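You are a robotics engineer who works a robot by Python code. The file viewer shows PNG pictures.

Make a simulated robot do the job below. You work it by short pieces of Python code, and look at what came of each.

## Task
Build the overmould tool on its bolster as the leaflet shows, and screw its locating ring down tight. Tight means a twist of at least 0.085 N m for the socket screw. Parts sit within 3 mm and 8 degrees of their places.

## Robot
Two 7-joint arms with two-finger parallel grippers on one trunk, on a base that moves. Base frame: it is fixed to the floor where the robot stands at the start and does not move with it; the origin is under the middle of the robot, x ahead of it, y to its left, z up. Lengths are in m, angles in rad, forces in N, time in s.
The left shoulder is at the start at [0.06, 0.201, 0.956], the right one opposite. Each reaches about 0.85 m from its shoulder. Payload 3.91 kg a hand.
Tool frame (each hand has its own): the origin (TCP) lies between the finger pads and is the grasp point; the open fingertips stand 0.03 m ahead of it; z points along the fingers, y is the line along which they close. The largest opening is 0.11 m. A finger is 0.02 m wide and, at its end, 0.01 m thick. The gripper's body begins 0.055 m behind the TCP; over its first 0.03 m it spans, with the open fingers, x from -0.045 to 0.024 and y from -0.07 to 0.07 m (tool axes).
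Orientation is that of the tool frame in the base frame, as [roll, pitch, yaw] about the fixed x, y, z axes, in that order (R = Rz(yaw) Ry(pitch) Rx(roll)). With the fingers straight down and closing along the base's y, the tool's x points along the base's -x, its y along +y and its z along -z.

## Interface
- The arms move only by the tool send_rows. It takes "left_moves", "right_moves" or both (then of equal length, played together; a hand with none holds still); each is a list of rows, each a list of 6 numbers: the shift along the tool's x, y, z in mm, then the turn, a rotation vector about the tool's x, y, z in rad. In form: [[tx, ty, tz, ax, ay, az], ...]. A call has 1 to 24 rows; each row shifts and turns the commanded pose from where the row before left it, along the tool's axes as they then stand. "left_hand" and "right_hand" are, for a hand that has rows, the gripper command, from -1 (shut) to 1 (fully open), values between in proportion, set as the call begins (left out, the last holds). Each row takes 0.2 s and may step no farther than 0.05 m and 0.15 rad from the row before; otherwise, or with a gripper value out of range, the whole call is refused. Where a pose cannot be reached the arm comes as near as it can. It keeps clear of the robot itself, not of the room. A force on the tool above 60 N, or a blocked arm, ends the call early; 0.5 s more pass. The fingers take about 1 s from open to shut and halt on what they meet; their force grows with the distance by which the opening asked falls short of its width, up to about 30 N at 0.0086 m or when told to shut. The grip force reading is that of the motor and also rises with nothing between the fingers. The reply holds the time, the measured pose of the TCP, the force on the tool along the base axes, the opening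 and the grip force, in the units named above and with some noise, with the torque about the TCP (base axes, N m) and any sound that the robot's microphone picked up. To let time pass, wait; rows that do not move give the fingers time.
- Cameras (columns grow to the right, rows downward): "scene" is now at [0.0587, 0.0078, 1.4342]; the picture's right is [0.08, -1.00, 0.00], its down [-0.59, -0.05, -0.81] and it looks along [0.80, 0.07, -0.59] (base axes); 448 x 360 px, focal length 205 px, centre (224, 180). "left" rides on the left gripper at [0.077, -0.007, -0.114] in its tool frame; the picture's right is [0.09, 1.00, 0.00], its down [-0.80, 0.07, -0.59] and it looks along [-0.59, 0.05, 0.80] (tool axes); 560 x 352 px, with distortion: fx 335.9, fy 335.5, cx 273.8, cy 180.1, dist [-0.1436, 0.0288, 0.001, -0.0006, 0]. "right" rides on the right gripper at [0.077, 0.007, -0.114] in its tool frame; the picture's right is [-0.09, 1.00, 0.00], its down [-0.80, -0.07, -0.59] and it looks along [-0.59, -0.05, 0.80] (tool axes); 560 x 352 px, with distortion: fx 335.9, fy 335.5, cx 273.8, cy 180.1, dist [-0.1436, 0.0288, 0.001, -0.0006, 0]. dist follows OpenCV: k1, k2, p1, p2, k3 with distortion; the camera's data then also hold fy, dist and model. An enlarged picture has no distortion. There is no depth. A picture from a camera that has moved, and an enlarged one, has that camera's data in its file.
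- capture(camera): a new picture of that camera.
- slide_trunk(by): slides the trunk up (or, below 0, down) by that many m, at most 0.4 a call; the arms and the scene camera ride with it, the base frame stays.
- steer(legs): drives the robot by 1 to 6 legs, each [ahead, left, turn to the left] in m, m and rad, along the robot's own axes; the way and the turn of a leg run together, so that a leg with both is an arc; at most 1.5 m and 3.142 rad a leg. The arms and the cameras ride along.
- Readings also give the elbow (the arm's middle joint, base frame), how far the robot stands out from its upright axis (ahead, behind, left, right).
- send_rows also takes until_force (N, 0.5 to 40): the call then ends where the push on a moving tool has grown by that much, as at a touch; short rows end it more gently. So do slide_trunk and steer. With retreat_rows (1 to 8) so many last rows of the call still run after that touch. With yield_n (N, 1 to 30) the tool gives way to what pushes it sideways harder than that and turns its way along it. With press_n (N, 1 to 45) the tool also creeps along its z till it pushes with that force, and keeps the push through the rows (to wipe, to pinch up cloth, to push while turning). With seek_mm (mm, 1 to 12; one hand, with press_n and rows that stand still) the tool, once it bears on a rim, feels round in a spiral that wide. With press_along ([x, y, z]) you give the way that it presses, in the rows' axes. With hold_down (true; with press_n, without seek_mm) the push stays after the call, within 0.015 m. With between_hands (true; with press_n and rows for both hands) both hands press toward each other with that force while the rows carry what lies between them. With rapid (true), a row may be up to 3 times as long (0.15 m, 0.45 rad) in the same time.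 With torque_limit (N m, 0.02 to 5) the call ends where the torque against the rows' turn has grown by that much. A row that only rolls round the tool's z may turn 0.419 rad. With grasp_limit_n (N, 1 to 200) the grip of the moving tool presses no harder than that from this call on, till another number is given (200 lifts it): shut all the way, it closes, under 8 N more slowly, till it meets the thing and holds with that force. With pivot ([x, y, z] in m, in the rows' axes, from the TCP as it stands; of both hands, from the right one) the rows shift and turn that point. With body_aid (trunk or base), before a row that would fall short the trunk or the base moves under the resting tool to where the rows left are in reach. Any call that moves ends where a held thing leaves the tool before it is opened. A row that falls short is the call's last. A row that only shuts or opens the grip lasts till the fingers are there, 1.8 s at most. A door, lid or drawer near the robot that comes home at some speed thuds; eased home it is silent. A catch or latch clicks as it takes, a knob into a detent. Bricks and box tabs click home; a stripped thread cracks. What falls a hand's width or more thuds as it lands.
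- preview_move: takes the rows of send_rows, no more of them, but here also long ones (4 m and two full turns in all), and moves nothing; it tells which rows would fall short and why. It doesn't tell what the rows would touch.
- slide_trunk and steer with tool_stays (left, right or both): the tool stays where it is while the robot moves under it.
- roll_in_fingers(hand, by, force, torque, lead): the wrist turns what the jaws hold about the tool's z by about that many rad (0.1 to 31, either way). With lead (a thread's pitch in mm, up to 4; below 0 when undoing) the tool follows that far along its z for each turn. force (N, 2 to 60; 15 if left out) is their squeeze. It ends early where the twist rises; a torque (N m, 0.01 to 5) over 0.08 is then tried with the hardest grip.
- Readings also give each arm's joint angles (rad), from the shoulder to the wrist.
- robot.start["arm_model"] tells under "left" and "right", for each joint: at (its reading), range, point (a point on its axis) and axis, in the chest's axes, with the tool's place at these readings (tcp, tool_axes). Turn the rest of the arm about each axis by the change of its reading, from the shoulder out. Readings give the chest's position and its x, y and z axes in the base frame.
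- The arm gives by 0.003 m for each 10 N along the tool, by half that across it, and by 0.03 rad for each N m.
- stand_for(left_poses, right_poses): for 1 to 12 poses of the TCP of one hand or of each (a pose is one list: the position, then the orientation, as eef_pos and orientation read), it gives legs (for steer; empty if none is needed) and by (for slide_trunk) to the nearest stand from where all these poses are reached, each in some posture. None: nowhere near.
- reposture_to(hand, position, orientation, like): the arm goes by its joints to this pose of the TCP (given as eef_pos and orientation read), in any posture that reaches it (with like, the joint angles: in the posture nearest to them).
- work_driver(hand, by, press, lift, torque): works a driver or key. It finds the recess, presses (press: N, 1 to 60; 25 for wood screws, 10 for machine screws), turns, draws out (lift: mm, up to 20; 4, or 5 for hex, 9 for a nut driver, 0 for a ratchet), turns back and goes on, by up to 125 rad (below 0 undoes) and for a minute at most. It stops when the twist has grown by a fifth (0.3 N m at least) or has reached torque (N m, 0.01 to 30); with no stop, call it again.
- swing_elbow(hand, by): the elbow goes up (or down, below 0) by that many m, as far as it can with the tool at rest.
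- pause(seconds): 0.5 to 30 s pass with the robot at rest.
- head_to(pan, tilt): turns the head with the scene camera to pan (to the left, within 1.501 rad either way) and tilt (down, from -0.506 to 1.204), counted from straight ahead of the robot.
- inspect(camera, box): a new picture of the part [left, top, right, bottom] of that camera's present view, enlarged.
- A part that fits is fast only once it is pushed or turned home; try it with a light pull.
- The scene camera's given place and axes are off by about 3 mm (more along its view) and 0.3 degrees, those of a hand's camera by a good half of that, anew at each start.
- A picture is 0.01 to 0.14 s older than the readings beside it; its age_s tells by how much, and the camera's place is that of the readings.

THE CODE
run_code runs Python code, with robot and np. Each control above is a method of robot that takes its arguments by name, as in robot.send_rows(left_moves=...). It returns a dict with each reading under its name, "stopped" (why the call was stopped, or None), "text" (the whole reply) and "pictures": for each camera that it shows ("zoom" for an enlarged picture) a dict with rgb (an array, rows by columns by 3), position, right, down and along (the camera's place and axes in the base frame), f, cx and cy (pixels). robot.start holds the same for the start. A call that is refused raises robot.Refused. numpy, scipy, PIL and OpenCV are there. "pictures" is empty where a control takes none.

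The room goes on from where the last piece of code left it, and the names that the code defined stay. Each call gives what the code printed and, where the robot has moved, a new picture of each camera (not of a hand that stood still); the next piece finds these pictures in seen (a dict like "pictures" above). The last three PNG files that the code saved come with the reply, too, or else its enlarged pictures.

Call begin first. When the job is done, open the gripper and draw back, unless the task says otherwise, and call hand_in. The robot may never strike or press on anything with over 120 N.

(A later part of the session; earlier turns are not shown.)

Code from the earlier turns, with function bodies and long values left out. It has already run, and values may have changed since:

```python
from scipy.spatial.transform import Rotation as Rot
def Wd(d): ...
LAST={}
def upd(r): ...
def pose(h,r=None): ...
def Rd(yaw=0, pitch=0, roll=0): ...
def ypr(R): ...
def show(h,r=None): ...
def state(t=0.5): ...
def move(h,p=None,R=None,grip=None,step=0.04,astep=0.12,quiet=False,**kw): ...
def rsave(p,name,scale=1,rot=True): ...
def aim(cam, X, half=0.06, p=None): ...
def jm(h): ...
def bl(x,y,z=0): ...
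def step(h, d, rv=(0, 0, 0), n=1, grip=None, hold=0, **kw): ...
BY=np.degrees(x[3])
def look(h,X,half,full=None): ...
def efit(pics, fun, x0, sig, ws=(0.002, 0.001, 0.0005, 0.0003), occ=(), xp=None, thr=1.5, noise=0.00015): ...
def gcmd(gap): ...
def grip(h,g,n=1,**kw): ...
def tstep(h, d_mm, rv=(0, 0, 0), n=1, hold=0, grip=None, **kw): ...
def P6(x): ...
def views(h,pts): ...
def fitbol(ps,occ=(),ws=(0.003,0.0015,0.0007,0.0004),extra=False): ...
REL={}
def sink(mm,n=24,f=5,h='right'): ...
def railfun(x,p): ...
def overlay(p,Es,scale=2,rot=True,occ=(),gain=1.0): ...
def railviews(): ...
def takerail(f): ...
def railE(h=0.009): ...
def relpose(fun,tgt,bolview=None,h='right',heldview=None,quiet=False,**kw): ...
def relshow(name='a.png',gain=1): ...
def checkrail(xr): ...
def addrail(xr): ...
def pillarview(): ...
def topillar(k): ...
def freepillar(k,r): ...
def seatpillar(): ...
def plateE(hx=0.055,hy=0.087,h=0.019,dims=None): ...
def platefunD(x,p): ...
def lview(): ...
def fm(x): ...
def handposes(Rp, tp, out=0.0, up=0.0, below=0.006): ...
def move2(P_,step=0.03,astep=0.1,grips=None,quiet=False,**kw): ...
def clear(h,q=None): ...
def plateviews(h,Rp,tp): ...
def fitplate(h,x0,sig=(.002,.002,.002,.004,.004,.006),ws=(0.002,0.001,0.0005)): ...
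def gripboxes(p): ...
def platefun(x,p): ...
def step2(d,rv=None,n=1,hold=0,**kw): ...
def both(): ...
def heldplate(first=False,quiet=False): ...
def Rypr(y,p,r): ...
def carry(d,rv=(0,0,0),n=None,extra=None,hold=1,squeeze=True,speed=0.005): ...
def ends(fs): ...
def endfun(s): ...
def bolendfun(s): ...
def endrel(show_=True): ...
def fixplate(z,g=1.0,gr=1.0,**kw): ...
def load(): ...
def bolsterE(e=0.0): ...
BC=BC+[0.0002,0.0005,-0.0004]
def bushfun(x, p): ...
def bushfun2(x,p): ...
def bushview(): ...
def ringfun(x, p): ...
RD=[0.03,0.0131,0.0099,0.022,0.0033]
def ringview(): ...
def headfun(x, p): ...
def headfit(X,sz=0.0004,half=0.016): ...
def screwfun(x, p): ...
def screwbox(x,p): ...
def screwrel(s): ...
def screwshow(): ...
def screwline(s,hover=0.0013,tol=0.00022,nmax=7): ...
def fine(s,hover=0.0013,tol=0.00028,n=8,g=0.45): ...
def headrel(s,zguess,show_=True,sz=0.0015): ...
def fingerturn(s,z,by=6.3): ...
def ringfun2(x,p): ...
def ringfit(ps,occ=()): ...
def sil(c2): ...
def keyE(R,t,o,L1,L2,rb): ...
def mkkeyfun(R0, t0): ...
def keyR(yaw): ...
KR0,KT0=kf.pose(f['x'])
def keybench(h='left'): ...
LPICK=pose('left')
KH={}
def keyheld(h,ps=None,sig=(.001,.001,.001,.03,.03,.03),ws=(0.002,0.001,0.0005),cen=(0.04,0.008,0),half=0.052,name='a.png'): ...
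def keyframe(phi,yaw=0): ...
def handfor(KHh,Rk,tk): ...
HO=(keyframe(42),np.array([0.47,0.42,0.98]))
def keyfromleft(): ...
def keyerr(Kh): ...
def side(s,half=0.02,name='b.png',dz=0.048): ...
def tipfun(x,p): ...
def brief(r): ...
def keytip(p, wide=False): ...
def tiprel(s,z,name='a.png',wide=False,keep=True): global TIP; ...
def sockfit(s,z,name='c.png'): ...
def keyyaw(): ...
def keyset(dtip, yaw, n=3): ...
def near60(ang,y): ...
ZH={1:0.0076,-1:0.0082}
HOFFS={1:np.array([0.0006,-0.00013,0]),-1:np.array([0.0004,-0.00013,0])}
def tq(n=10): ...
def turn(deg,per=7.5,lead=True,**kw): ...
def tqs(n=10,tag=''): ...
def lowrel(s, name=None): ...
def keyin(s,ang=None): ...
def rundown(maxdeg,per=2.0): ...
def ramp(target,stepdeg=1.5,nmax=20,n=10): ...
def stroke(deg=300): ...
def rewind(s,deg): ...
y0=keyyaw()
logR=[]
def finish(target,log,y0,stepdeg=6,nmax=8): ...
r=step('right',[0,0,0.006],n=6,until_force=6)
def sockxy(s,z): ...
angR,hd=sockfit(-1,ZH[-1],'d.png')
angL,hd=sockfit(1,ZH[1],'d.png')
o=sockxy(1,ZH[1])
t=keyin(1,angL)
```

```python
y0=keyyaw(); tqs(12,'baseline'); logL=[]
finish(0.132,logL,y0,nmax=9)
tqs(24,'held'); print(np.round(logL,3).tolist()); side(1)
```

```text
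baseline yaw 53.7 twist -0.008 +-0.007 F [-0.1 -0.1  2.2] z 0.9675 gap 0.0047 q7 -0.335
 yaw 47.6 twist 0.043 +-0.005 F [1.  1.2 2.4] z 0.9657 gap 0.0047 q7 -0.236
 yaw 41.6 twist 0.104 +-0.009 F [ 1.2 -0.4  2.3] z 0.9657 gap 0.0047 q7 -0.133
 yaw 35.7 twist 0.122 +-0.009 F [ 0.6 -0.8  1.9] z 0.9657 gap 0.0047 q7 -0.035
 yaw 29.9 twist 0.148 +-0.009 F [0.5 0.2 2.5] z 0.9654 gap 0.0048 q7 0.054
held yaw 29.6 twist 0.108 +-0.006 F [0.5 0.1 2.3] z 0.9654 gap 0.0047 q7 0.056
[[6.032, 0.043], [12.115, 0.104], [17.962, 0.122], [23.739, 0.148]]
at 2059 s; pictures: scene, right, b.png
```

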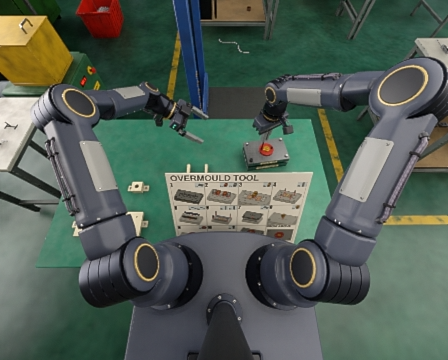

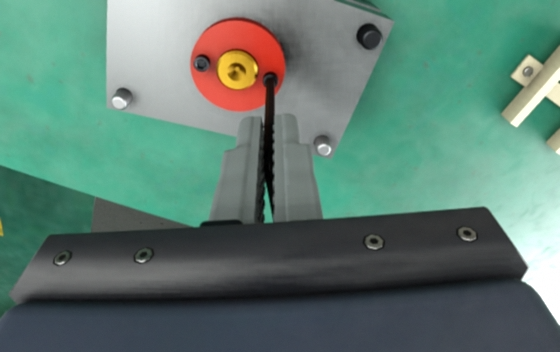

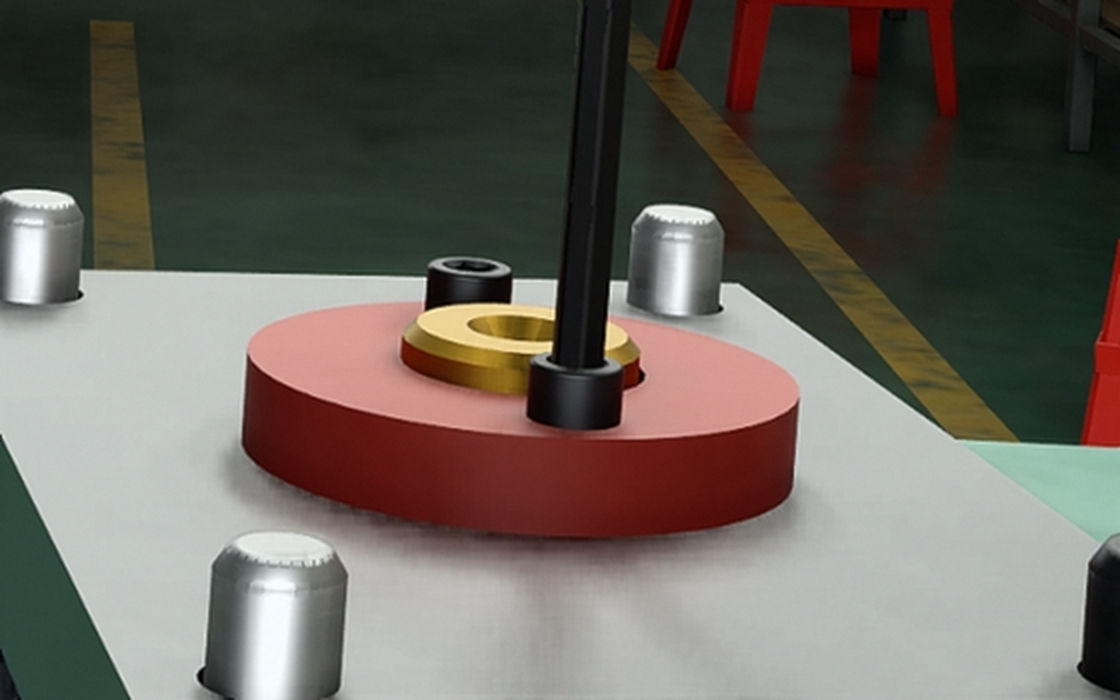

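```python
r=turn(8,per=1.5); tqs(12,'just after'); tqs(24,'held')
print([l for l in r['text'].split('\n') if not l.startswith(('left','right','chest','head','robot','stands','trunk','t:'))])
```

```text
just after yaw 21.8 twist 0.167 +-0.008 F [2.3 0.  2.3] z 0.9670 gap 0.0048 q7 0.192
held yaw 21.8 twist 0.177 +-0.005 F [ 1.4 -0.3  2.5] z 0.9669 gap 0.0048 q7 0.19
['stops so far: 1']
at 2072 s; pictures: scene, right
```

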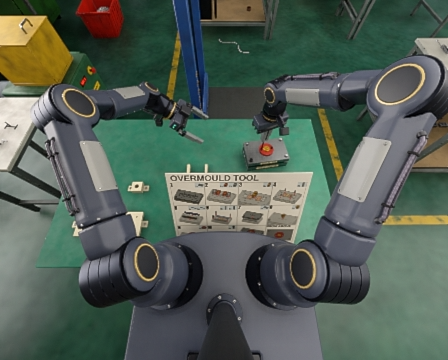

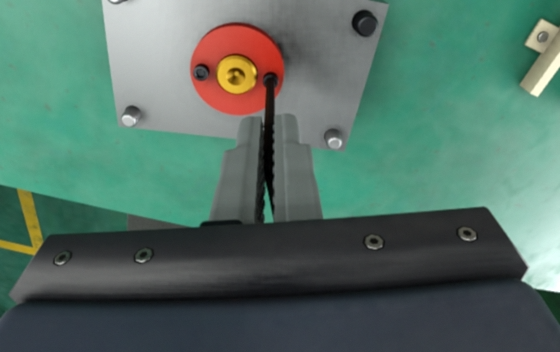

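```python
turn(-9,per=1.5,lead=False); tqs(8,'eased')
r=step('right',[0,0,0.006],n=6,until_force=6); state(); show('right'); assert not r['stopped']
step('right',[0,0,0.019],n=3)
t=tiprel(1,ZH[1],wide=True,name=None); angL,hd=sockfit(1,ZH[1],'d.png')
t=lowrel(-1)
keyset(REL['Rb']@(HOFFS[-1]-t+[0,0,0.022]),38,n=6)
t=tiprel(-1,ZH[-1],wide=True,name=None); angR,hd=sockfit(-1,ZH[-1],'d.png'); o=sockxy(-1,ZH[-1])
HOFFS[-1]=(o+np.array([0.0004,-0.0002,0]))/2
t=keyin(-1,angR); assert t[2]<-0.0022
y0=keyyaw(); logR2=[]
for i in range(7):
    r=turn(4,per=1.4); T,F=tqs(16,str(r['stopped'] or '')); logR2.append(((y0-keyyaw())%360,T))
    if T>0.15 or r['stopped'] or np.hypot(*F[:2])>6: break
tqs(24,'held'); print(np.round(logR2,3).tolist())
```

```text
eased yaw 30.3 twist 0.011 +-0.006 F [-0.2 -0.1  2.4] z 0.9669 gap 0.0047 q7 0.049
right t 2078.1 p [0.4509 0.2653 0.9717] ypr [30.22  2.41 -0.38] F [ 0.3 -0.9 -0.2] T [0.03 0.01 0.01] gap 0.0047 gf 30.0 stop: None
tip over head mm [ 0.81 -0.48 20.51] lean [ 0.16 -0.22] | tip in tool [ 3.56 -0.05 94.33] 1.0 | ring [-0.3  0.1 -0.8] 0.82 F [1.2 0.8 0.6]
head [ 0.26 -0.24  6.84] 0.63 corner angle 31.7 strength 0.67
tip over head mm [ 0.8  43.44 20.64] lean [ 0.17 -0.18] | ring 0.82 F [ 0.6  0.6 -0.4]
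tip over head mm [ 0.18 -0.05 21.39] lean [0.08 0.26] | tip in tool [ 3.57 -0.09 94.33] 1.0 | ring [-1.2 -0.2 -0.7] 0.8 F [-0.3  0.4  0. ]
head [ 0.2  -0.2   6.02] 0.7 corner angle 37.5 strength 0.67
head xy [ 0.29 -0.24 -0.  ] 0.82
tip over head mm [ 0.18  0.03 21.33] lean [0.08 0.27] | ring 0.8 F [-0.4 -0.6 -0.2]
tip over head mm [0.23 0.22 4.62] lean [0.1  0.22] | ring 0.81 F [-0.1  0.1  0. ]
tip over head mm [0.26 0.23 1.7 ] lean [0.02 0.22] | ring 0.81 F [-0.4  0.5 -0.4]
tip over head mm [ 0.19 -0.81  2.08] lean [0.11 0.19] | ring 0.81 F [-0.1  0.6 -0.9]
tip over head mm [ 0.16 -0.77  2.01] lean [0.11 0.19] | ring 0.82 F [0.4 0.1 0.7]
tip over head mm [0.38 0.24 2.13] lean [0.08 0.24] | ring 0.81 F [-0.2  0.8 -0.4]
tip over head mm [ 0.26 -0.67  1.35] lean [0.04 0.24] | ring 0.8 F [-0.7  0.4  0.4]
yaw 37.61383415659219
sank 5.7 of 5.6 F [-0.3 -0.3 -0.3] 
tip over head mm [ 0.58  0.   -3.09] lean [0.08 0.23] | ring 0.83 F [-0.5  0.5 -0.3]
 yaw 33.6 twist -0.000 +-0.006 F [-0.1 -0.  -0.3] z 0.9665 gap 0.0047 q7 -0.12
 yaw 29.4 twist 0.099 +-0.006 F [ 0.1  0.  -0.5] z 0.9665 gap 0.0047 q7 -0.049
 yaw 25.6 twist 0.157 +-0.009 F [ 0.1 -0.  -1. ] z 0.9664 gap 0.0048 q7 0.016
held yaw 25.6 twist 0.141 +-0.004 F [ 0.1 -0.1 -0.6] z 0.9665 gap 0.0047 q7 0.016
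[[4.001, -0.0], [8.198, 0.099], [12.044, 0.157]]
at 2119 s; pictures: scene, right, c.png, a.png, b.png
```

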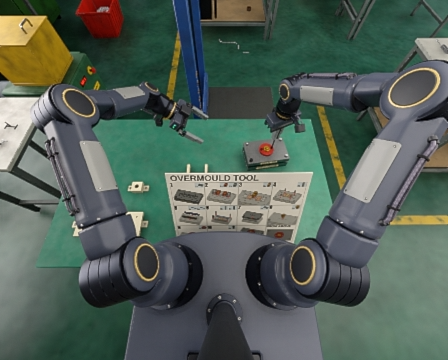

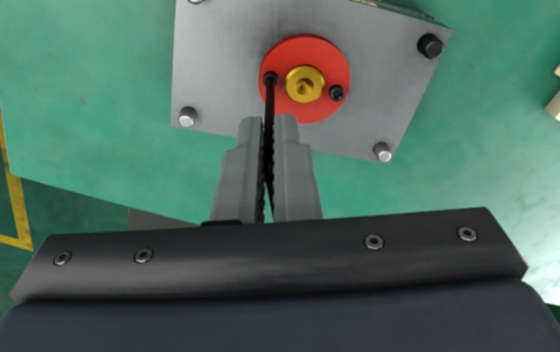

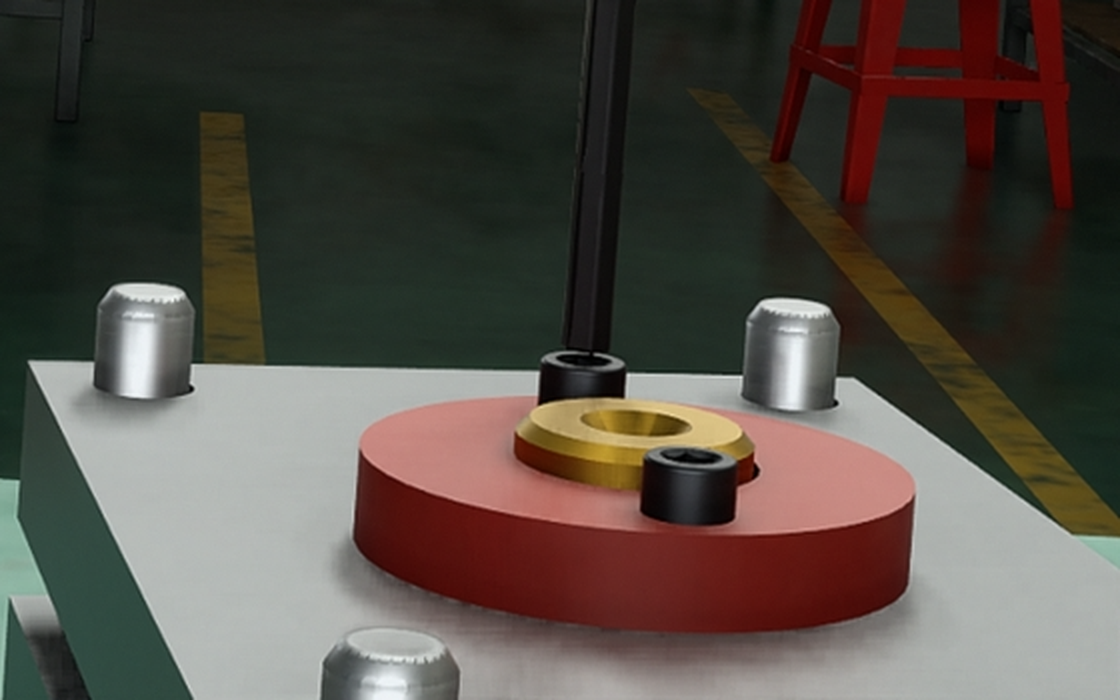

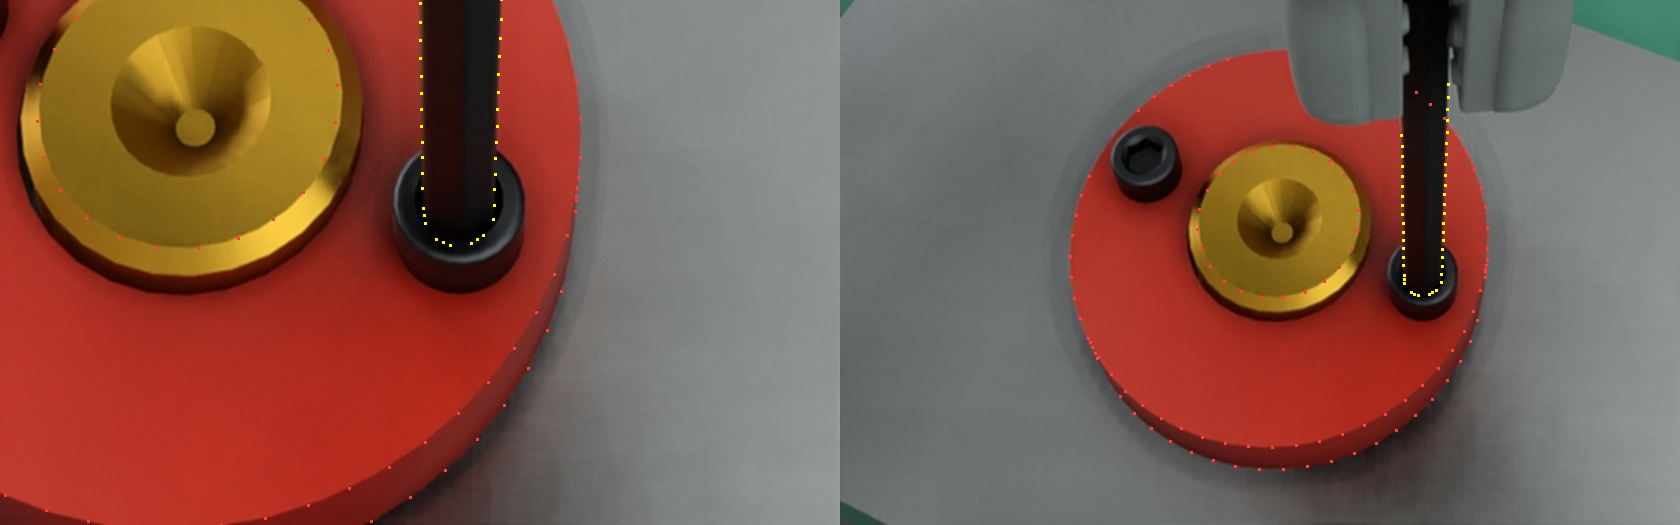

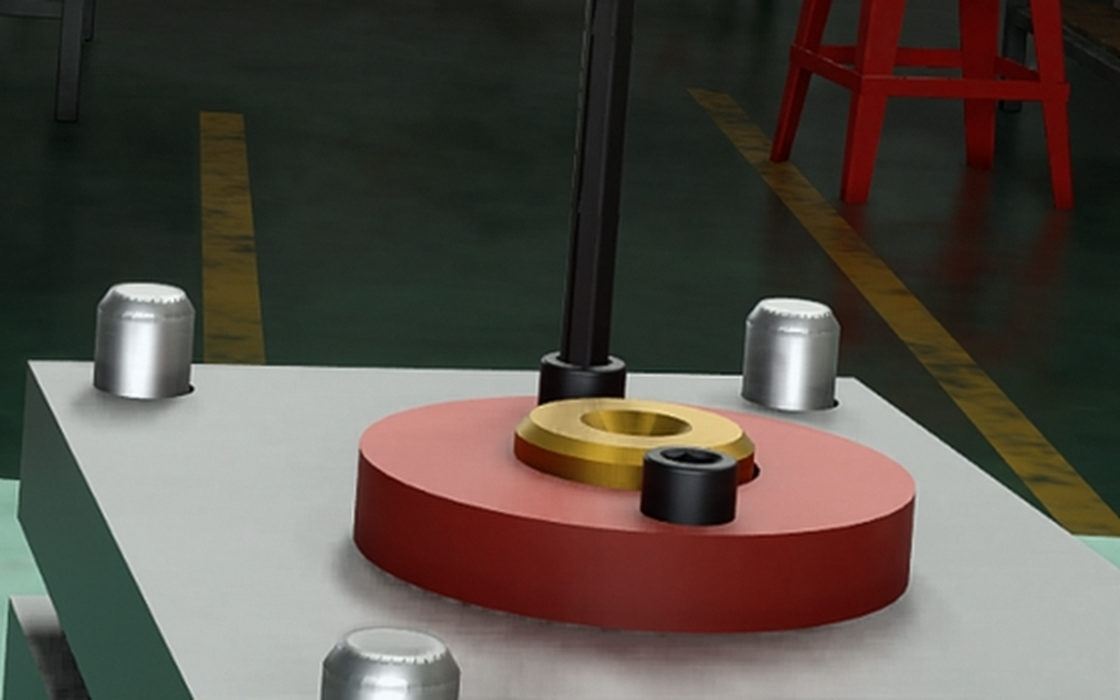

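```python
turn(-8,per=1.5,lead=False); tqs(8,'eased')
r=step('right',[0,0,0.006],n=6,until_force=6); state(); show('right'); assert not r['stopped']
step('right',[0,0,0.019],n=3)
t=tiprel(-1,ZH[-1],wide=True,name=None); angR,hd=sockfit(-1,ZH[-1],None)
step('right',[0,0,0.06],n=3)
pS=look('left',bl(0,0,0.012),0.06); rsave(pS,'a.png',scale=2)
pS=look('left',bl(0,0,0.04),0.02); rsave(pS,'b.png',scale=2)
move('left',[0.495,0.57,1.0],Rd(-85,35),astep=0.09,quiet=True)
move('left',[0.49,0.64,1.04],Rd(-60,15),quiet=True)
move('left',[0.47,0.66,1.08],Rd(30,0),grip=gcmd(0.022),quiet=True); jm('left')
pl,Rl=handfor(KH['left'],*HO); pr,Rr=handfor(KH['right'],*HO)
move('left',pl-Rl@[0,0,0.14],Rl); jm('left')
move('right',[0.47,0.34,1.05],Rd(0,0,15),quiet=True)
move('right',pr,Rr); jm('right')
```

```text
eased yaw 33.4 twist 0.005 +-0.009 F [-0.2 -0.2 -0.1] z 0.9666 gap 0.0047 q7 -0.117
right t 2125.0 p [0.4571 0.2216 0.9718] ypr [33.43  2.23  0.15] F [-0.3  0.5 -0.5] T [0.03 0.   0.  ] gap 0.0047 gf 29.7 stop: None
tip over head mm [-0.22 -0.78 22.29] lean [-0.39 -0.07] | tip in tool [ 4.13  0.02 94.31] 0.91 | ring [-1.1 -0.  -0.1] 0.81 F [-0.1  1.  -0.8]
head [ 0.19 -0.21  6.05] 0.76 corner angle 34.3 strength 0.64
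left q [-0.469, 0.768, -0.78, 1.29, 0.178, 1.203, 0.332] elbow [0.1813 0.6068 1.3974] {'upper': 0.184, 'fore': 0.239, 'fing': 0.231, 'body': 0.223, 'wrist': 0.236, 'cam': 0.176} chest 1.1322
left t 2136.3 p [0.4693 0.5601 1.0734] ypr [ 90.33 -40.16   0.09] F [0.5 0.5 0.5] T [0.03 0.   0.01] gap 0.0216 gf 0.0 stop: None
left q [-0.311, 0.785, -0.644, 1.347, 0.822, 1.309, 1.084] elbow [0.2    0.6383 1.3827] {'upper': 0.178, 'fore': 0.216, 'fing': 0.205, 'body': 0.172, 'wrist': 0.216, 'cam': 0.219} chest 1.1323
right t 2139.3 p [0.4699 0.4178 0.9822] ypr [-1.75  1.95 42.2 ] F [-0.6  0.2 -0.6] T [-0.02 -0.02  0.02] gap 0.0047 gf 30.2 stop: None
right q [0.244, 1.026, 0.606, 1.428, -0.197, 0.703, 0.229] elbow [0.2482 0.0961 1.273 ] {'upper': 0.12, 'fore': 0.13, 'fing': 0.224, 'body': 0.201, 'wrist': 0.179, 'cam': 0.125} chest 1.1349
at 2139 s; pictures: scene, right, left, a.png, b.png
```

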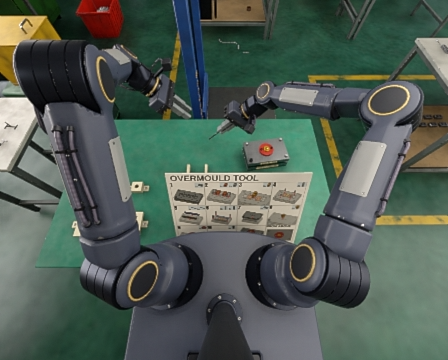

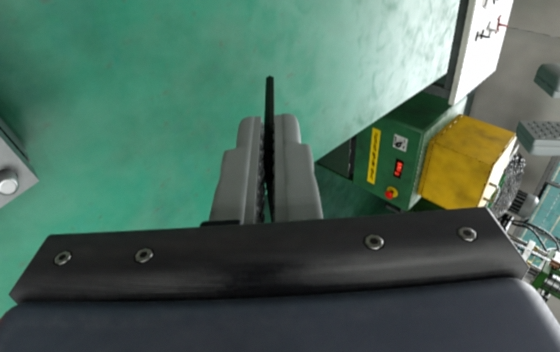

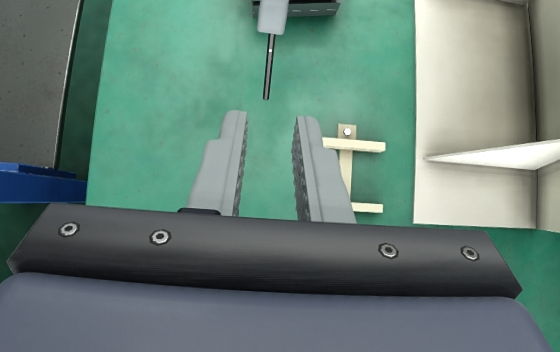

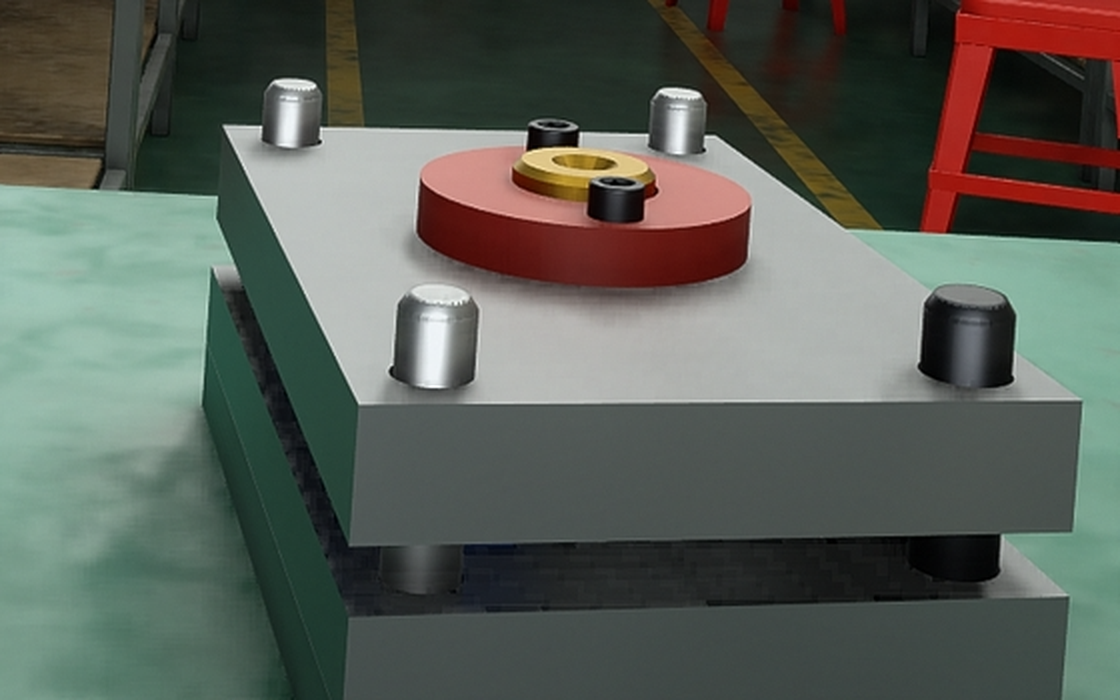

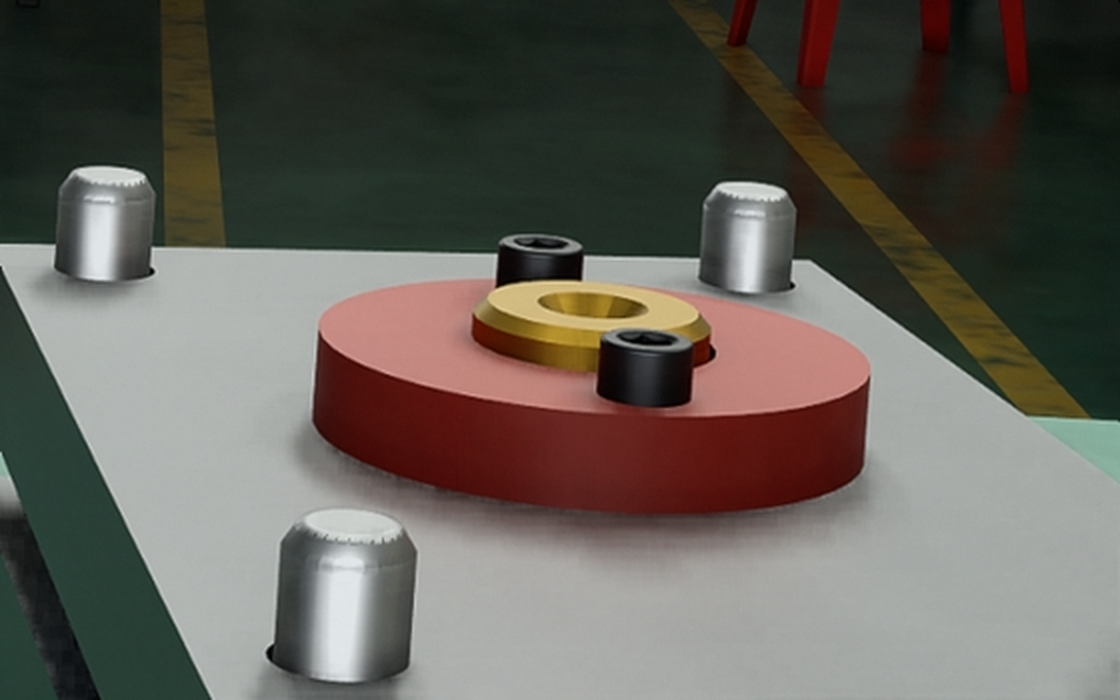

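```python
KHL=(KH['left'][0].copy(),KH['left'][1]-[0,0,0.0006])
def leftrel(name='a.png'):
    state(); pr_,Rr_=pose('right'); Rk=Rr_@KH['right'][0]; tk=pr_+Rr_@KH['right'][1]
    pL=look('left',tk+Rk@[0.045,0.008,0],0.058)
    occ=gripboxes(dict(tR=Rr_,tp=pr_,gap=0.004))
    kf=mkkeyfun(Rk,tk); f=efit([pL],kf,np.zeros(6),[.002,.0012,.0012,.008,.008,.008],ws=(0.003,0.0015,0.0007,0.0004),occ=occ)
    Rw,tw=kf.pose(f['x']); Kh=(pL['tR'].T@Rw,pL['tR'].T@(tw-pL['tp']))
    g=np.array([0.047,0,0]); dR=Kh[0]@KHL[0].T; rv=Rot.from_matrix(dR).as_rotvec(degrees=True)
    dt=(Kh[1]+Kh[0]@g-dR@(KHL[1]+KHL[0]@g))*1000
    ga=pL['tR'].T@(tk+Rk@g-pL['tp'])*1000
    print('grip point by camera',np.round((Kh[1]+Kh[0]@g)*1000,1),'by arms',np.round(ga,1),'step',np.round(dt,2),np.round(rv,2),round(f['inl'],2))
    overlay(pL,[kf(f['x'],pL)],2,occ=occ).save(name); return dt,rv,Kh
tstep('left',[0,0,105],n=6)
dt,rv,Kh=leftrel()
tstep('left',dt-[0,0,8],rv=rv*0.7,n=6,until_force=4)
dt,rv,Kh=leftrel()
r=tstep('left',dt,rv=rv*0.5,n=5,until_force=4); print(r['stopped'])
dt,rv,Kh=leftrel()
pp,R=pose('right'); pR=look('right',pp+R@[0,0,0.055],0.025); rsave(pR,'b.png',scale=2)
```

```text
grip point by camera [ 0.5 -0.6 61. ] by arms [-0.5 -0.2 62.6] step [ 1.16 -0.64 33.61] [ 0.02 -0.43  0.2 ] 0.83
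grip point by camera [-0.7  0.6 35.6] by arms [-2.8  1.1 37.2] step [-0.08  0.52  8.23] [-0.02 -0.43  0.22] 0.83
None
grip point by camera [-0.6  0.1 27.2] by arms [-1.7  0.6 28.9] step [-0.1   0.13 -0.2 ] [ 0.16 -0.07 -0.11] 0.81
at 2145 s; pictures: scene, left, a.png, b.png
```

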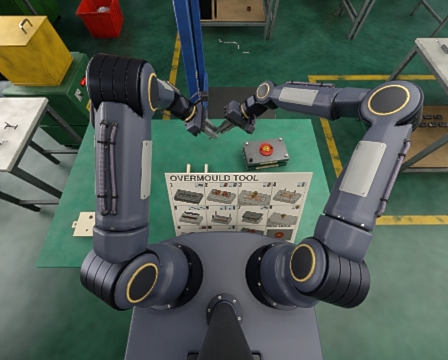

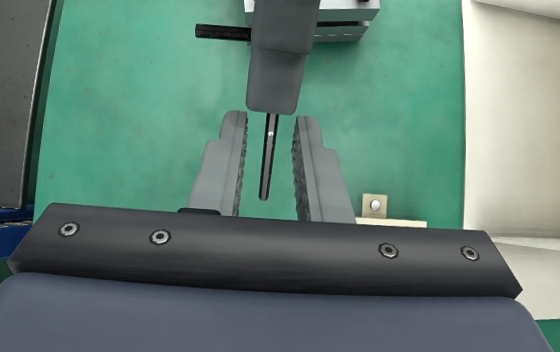

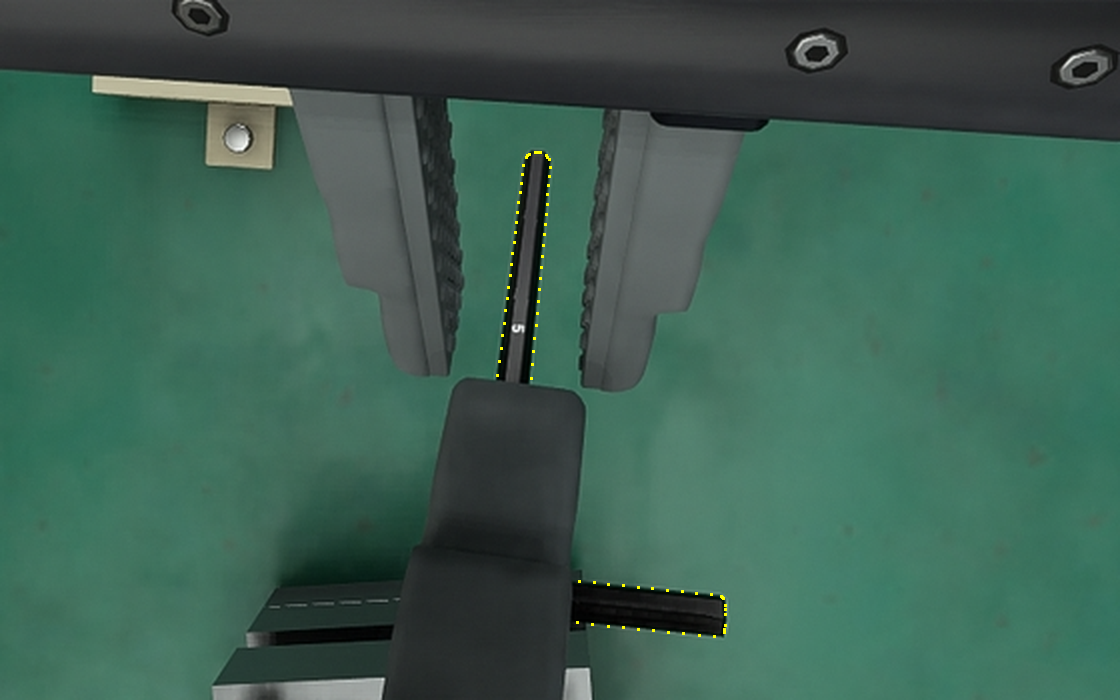

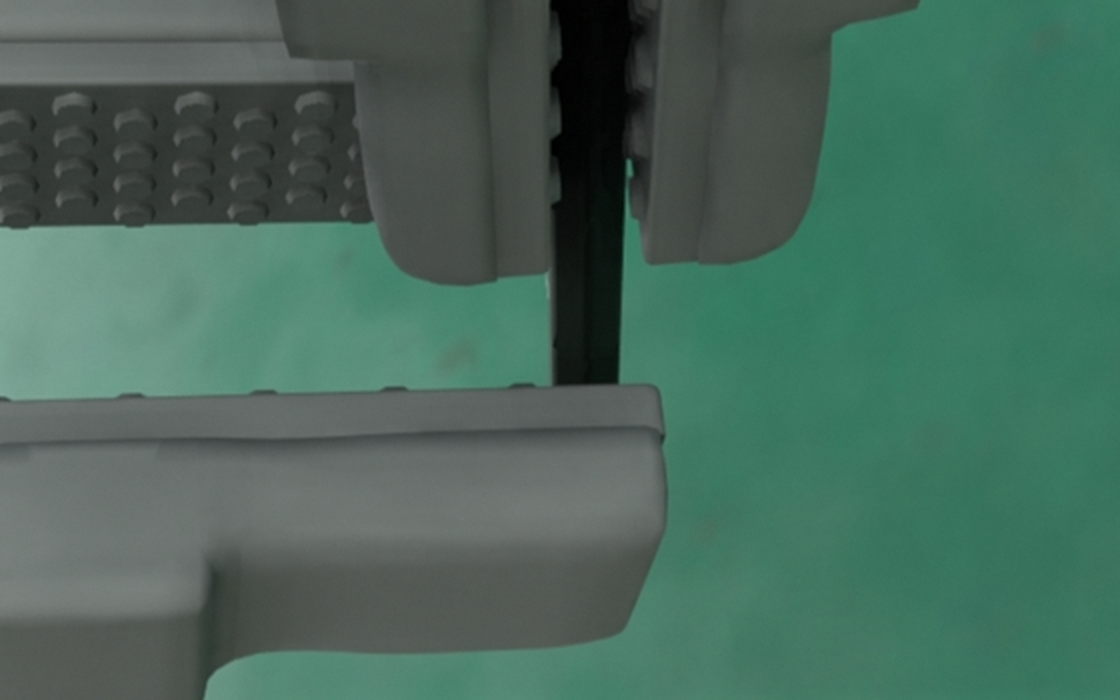

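```python
grip('left',-1); show('right')
assert 0.0035<LAST['left_finger_gap']<0.0065 and LAST['left_grasp_force']>25
grip('right',gcmd(0.022))
tstep('right',[0,0,-45],n=6); state(); show('left')
KH['left']=Kh; KH['left']=keyheld('left')
tstep('right',[0,0,-80],n=3)
move('right',[0.44,0.20,1.12],Rd(0,0)); jm('right')
```

```text
left t 2146.8 p [0.4708 0.4697 0.9673] ypr [ 90.1  -39.88  -0.26] F [ 0.3 -0.3  0.7] T [ 0.03 -0.03 -0.03] gap 0.0046 gf 29.7 stop: None
right t 2146.8 p [0.4699 0.4175 0.9823] ypr [-1.58  1.95 42.2 ] F [ 0.3 -0.1 -0.7] T [-0.02  0.01  0.  ] gap 0.0047 gf 30.0 stop: None
right t 2148.4 p [0.47   0.4186 0.9836] ypr [-1.58  1.95 42.2 ] F [ 0.6  0.4 -0.6] T [ 0.05 -0.04 -0.02] gap 0.0226 gf 0.0 stop: None
left t 2150.6 p [0.4708 0.4696 0.9672] ypr [ 90.16 -39.88  -0.21] F [-0.8  0.8 -0.3] T [-0.02  0.    0.  ] gap 0.0046 gf 30.0 stop: None
key origin in tool [46.74  0.28 20.92] tip [-43.54  -0.16  33.12] u [-0.991 -0.005  0.134] v [ 0.004 -1.    -0.007] inl 0.78 64
right t 2153.9 p [0.4381 0.1982 1.1203] ypr [-0.44  0.46 -0.15] F [-0.1  0.8  0.1] T [-0.02 -0.04  0.  ] gap 0.0226 gf 0.0 stop: None
right q [0.15, 0.562, 0.398, 1.37, -0.571, 1.351, 0.36] elbow [0.1481 0.0968 1.3959] {'upper': 0.191, 'fore': 0.246, 'fing': 0.198, 'body': 0.21, 'wrist': 0.238, 'cam': 0.181} chest 1.1334
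at 2154 s; pictures: scene, right, left, a.png
```

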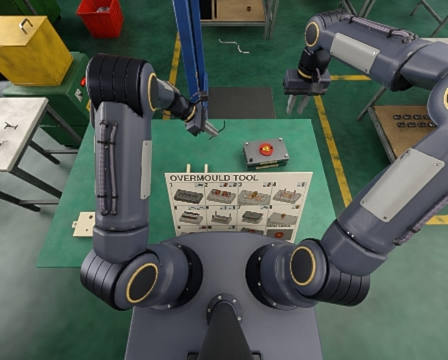

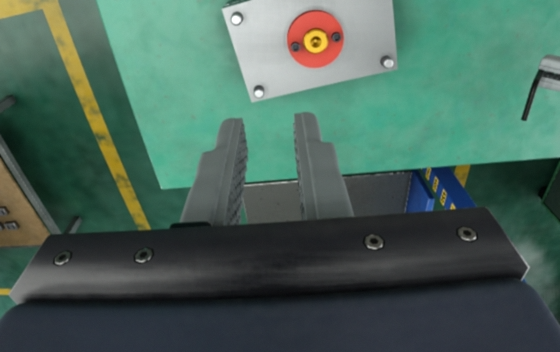

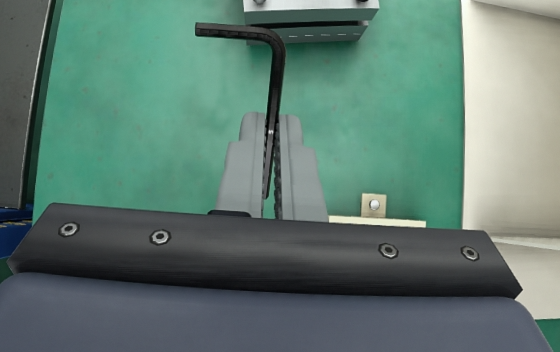

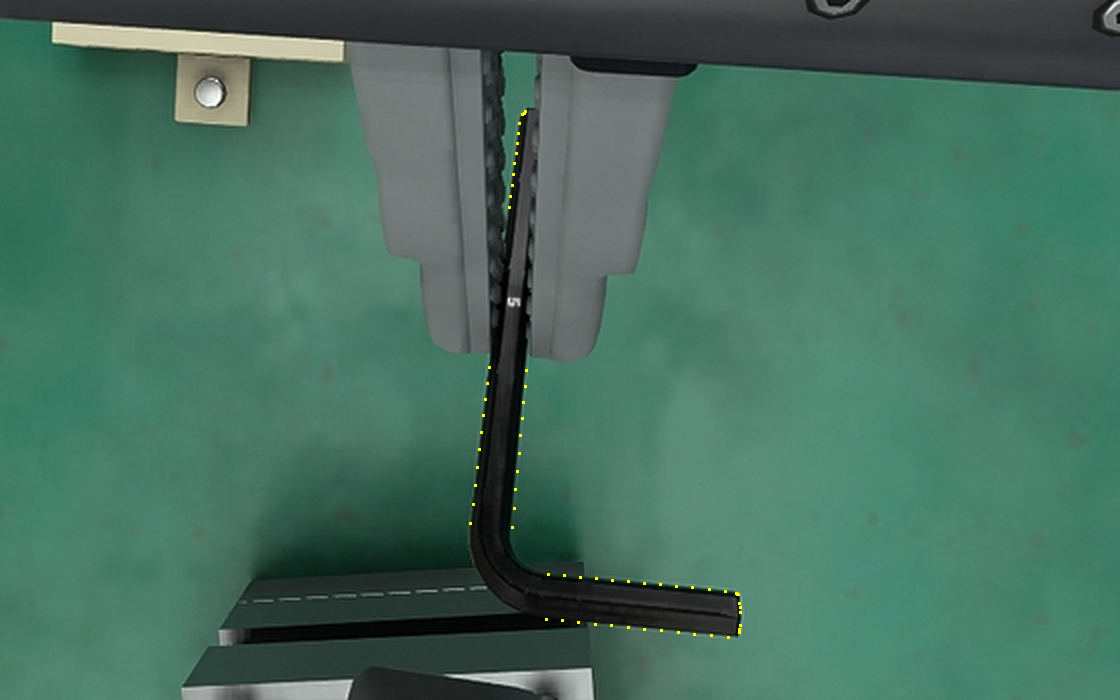

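```python
move('left',[0.48,0.50,0.98],Rd(50,-15),astep=0.08,quiet=True)
move('left',[0.50,0.52,0.99],Rd(0,0),astep=0.08,quiet=True); jm('left')
pk_,Rk_=handfor(KH['left'],KR0,KT0); print(pk_,ypr(Rk_),LPICK[0])
move('left',pk_+[-0.02,0,0.07],Rk_); jm('left')
move('left',pk_+[0,0,0.015],Rk_); state(); jm('left')
assert min(clear('left').values())>0.03
KH['left']=keyheld('left')
s=sink(pose('left')[0][2]*1000-pk_[2]*1000+1.5,n=16,f=3,h='left'); jm('left'); show('left')
r=upd(robot.pause(seconds=0.8)); print(Wd(r['left_mean force']))
d,u=keybench()
```

```text
left q [-0.536, 1.045, -0.627, 1.187, 0.215, 1.077, 0.063] elbow [0.2214 0.5388 1.3424] {'upper': 0.158, 'fore': 0.187, 'fing': 0.256, 'body': 0.237, 'wrist': 0.223, 'cam': 0.163} chest 1.1336
[0.6031 0.4992 0.8305] [-13.9977   7.6905   0.3915] [0.6024 0.4994 0.8307]
left t 2160.6 p [0.586  0.4982 0.8996] ypr [-13.78   7.85   0.21] F [ 0.4 -0.7 -1. ] T [-0.02 -0.04 -0.05] gap 0.0046 gf 30.0 stop: None
left q [-0.363, 1.339, -0.52, 0.824, 0.197, 0.96, -0.124] elbow [0.2797 0.5376 1.248 ] {'upper': 0.093, 'fore': 0.128, 'fing': 0.316, 'body': 0.292, 'wrist': 0.267, 'cam': 0.222} chest 1.1336
left t 2161.5 p [0.6022 0.4989 0.8451] ypr [-14.36   7.73   0.84] F [ 0.5  0.7 -0.4] T [-0.01 -0.03  0.01] gap 0.0046 gf 29.8 stop: None
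left q [-0.286, 1.494, -0.51, 0.642, 0.19, 0.972, -0.117] elbow [0.2945 0.5403 1.1898] {'upper': 0.052, 'fore': 0.085, 'fing': 0.323, 'body': 0.298, 'wrist': 0.276, 'cam': 0.246} chest 1.1336
key origin in tool [46.74  0.28 20.89] tip [-43.52  -0.1   33.24] u [-0.991 -0.004  0.136] v [ 0.004 -1.    -0.003] inl 0.84 64
sank 14.0 of 16.3 F [ 0.1 -0.3 -0.4] 
left q [-0.269, 1.532, -0.508, 0.604, 0.188, 0.969, -0.113] elbow [0.2952 0.5428 1.1773] {'upper': 0.042, 'fore': 0.074, 'fing': 0.323, 'body': 0.295, 'wrist': 0.276, 'cam': 0.24} chest 1.1336
left t 2166.6 p [0.602  0.4978 0.8313] ypr [-14.36   7.73   0.84] F [ 0.1 -0.3 -0.4] T [ 0.01 -0.02  0.04] gap 0.0046 gf 30.0 stop: None
[-0.0588 -0.1437  0.14  ]
key [0.5602 0.5092 0.8046] -14.71 0.81 grip point in tool [ 0.05  0.2  27.32] u in tool [-0.991 -0.008  0.133]
at 2168 s; pictures: scene, left, a.png
```

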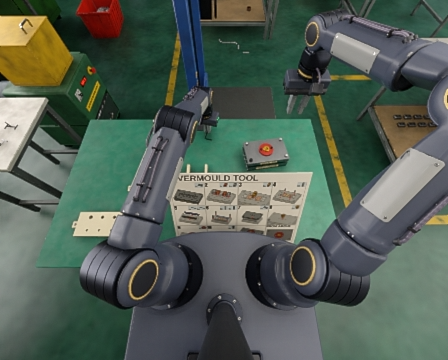

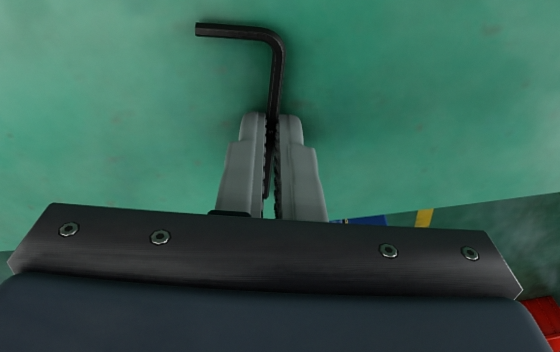

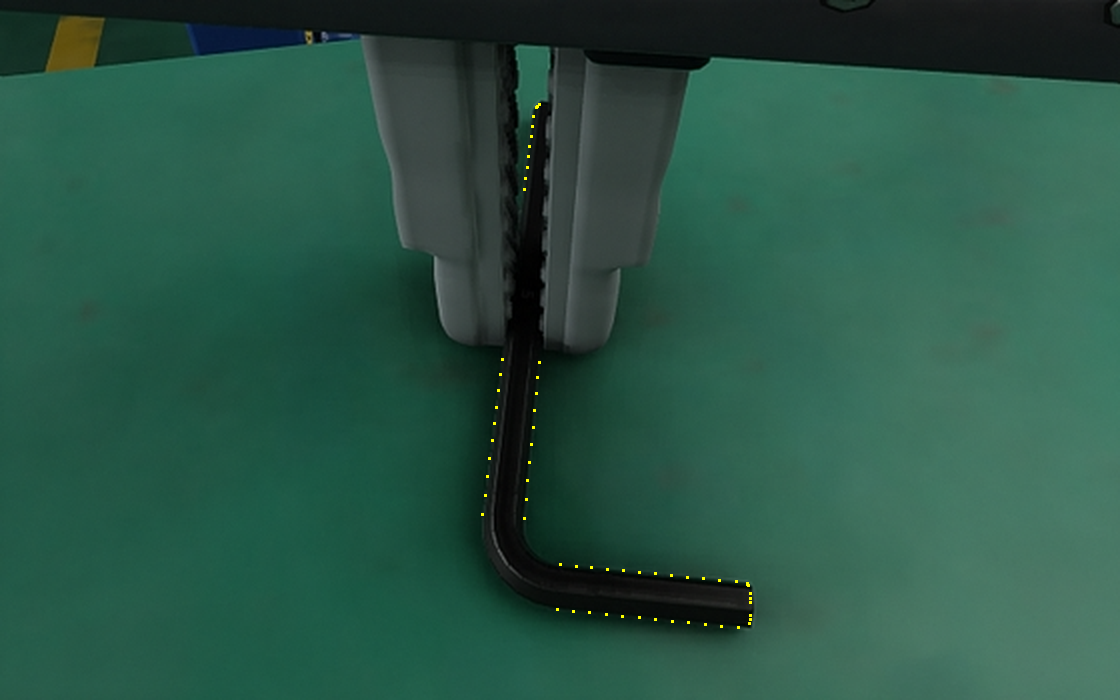

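```python
grip('left',gcmd(0.02))
step('left',[0,0,0.02],n=5)
d,u=keybench()
move('left',[0.56,0.51,0.93],None,quiet=True)
move('left',[0.50,0.55,1.03],Rd(0,5),quiet=True); jm('left')
move('left',[0.42,0.72,1.17],Rd(0,5),grip=1); jm('left')
```

```text
left t 2169.0 p [0.6028 0.4993 0.8303] ypr [-14.36   7.62   0.84] F [1.  0.6 1.1] T [0.   0.   0.03] gap 0.0195 gf 0.1 stop: None
key [0.5602 0.5107 0.8042] -14.5 0.81 grip point in tool [ 2.45 -1.37 47.33] u in tool [-0.991 -0.004  0.131]
left q [-0.562, 0.929, -0.674, 1.267, 0.195, 1.025, 0.019] elbow [0.1986 0.556  1.3735] {'upper': 0.174, 'fore': 0.207, 'fing': 0.252, 'body': 0.233, 'wrist': 0.224, 'cam': 0.163} chest 1.1334
left t 2176.1 p [0.4206 0.7184 1.1714] ypr [ 0.14  4.47 -0.15] F [ 0.9  0.8 -0.7] T [-0.01 -0.02 -0.01] gap 0.11 gf 0.1 stop: None
left q [-0.525, 0.471, -0.822, 1.368, 0.021, 1.281, -0.227] elbow [0.1046 0.6527 1.445 ] {'upper': 0.199, 'fore': 0.303, 'fing': 0.204, 'body': 0.233, 'wrist': 0.274, 'cam': 0.229} chest 1.1339
at 2176 s; pictures: scene, left, a.png
```

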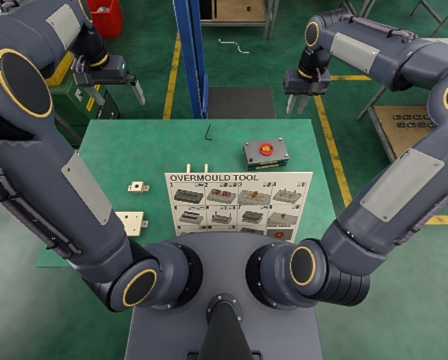

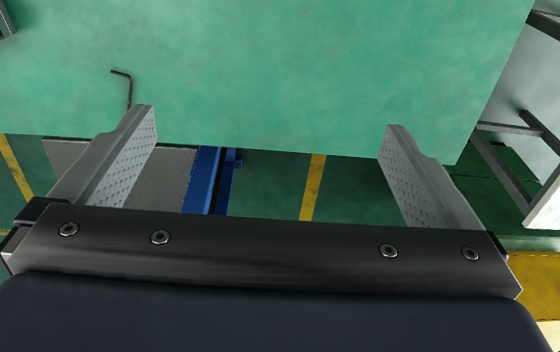

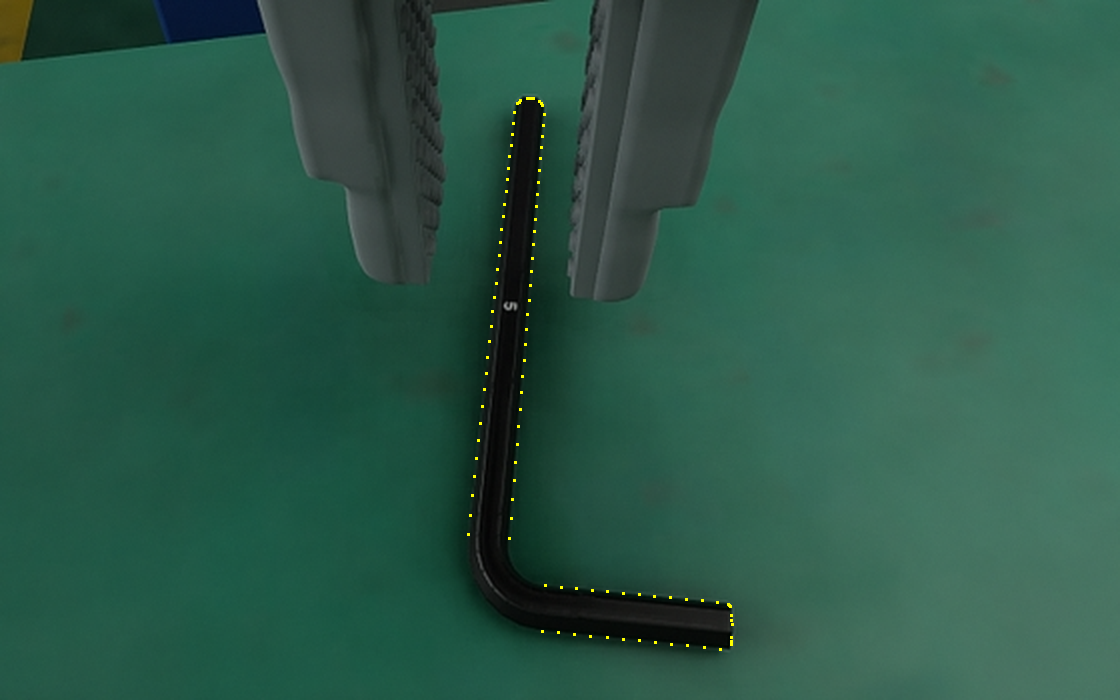

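```python
c=bl(-0.035,0,0)
move('right',[c[0],c[1],1.0],Rd(BY,0),grip=1); state(); jm('right')
ps=views('right',[(bl(0,0,0.04),0.034),(bl(0,0,0.03),0.085)])
fb=fitbol(ps); Rb,tb=P6(fb['x']); fr=ringfit(ps)
print('plate vs bolster place mm',np.round((tb-BC)*1000,1),'yaw',round(np.degrees(fb['x'][5])-BY,2),'tilt',np.round(np.degrees(fb['x'][3:5]),2),fb['inl'])
print('ring in plate',np.round(Rb.T@(fr['x'][:3]-tb)*1000,2))
a1=sockfit(1,0.0058,None); a2=sockfit(-1,0.0058,None)
rsave(ps[1],'a.png',scale=2); rsave(ps[0],'b.png',scale=2)
move('right',[0.44,0.12,1.22],Rd(0,0)); jm('right')
rsave(aim('scene',bl(0,0,0.01),0.09),'c.png',scale=2.5,rot=False)
```

```text
right t 2178.0 p [0.4206 0.2374 0.9994] ypr [ 9.36 -0.34  0.21] F [ 0.3  0.7 -0.5] T [ 0.   -0.06  0.03] gap 0.1101 gf 0.0 stop: None
right q [0.164, 0.714, 0.379, 1.588, -0.691, 1.051, 0.377] elbow [0.1871 0.0995 1.3642] {'upper': 0.173, 'fore': 0.167, 'fing': 0.167, 'body': 0.149, 'wrist': 0.146, 'cam': 0.087} chest 1.1335
plate vs bolster place mm [-0.6 -1.2  0.1] yaw -0.4 tilt [-0.03 -0.05] 0.9833333333333333
ring in plate [-0.2   0.21 28.96]
head [ 0.18 -0.16  6.92] 0.6 corner angle 31.8 strength 0.61
head [ 0.08 -0.12  6.29] 0.69 corner angle 35.8 strength 0.62
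right t 2180.5 p [0.4398 0.1207 1.2207] ypr [ 0.25 -0.06  0.09] F [-0.7 -0.1  0.2] T [-0.01  0.03  0.02] gap 0.1101 gf 0.1 stop: None
right q [0.209, 0.501, 0.403, 1.059, -0.536, 1.658, 0.11] elbow [0.1306 0.0856 1.4015] {'upper': 0.195, 'fore': 0.295, 'fing': 0.238, 'body': 0.281, 'wrist': 0.324, 'cam': 0.273} chest 1.1331
at 2181 s; pictures: scene, right, a.png, b.png, c.png
```

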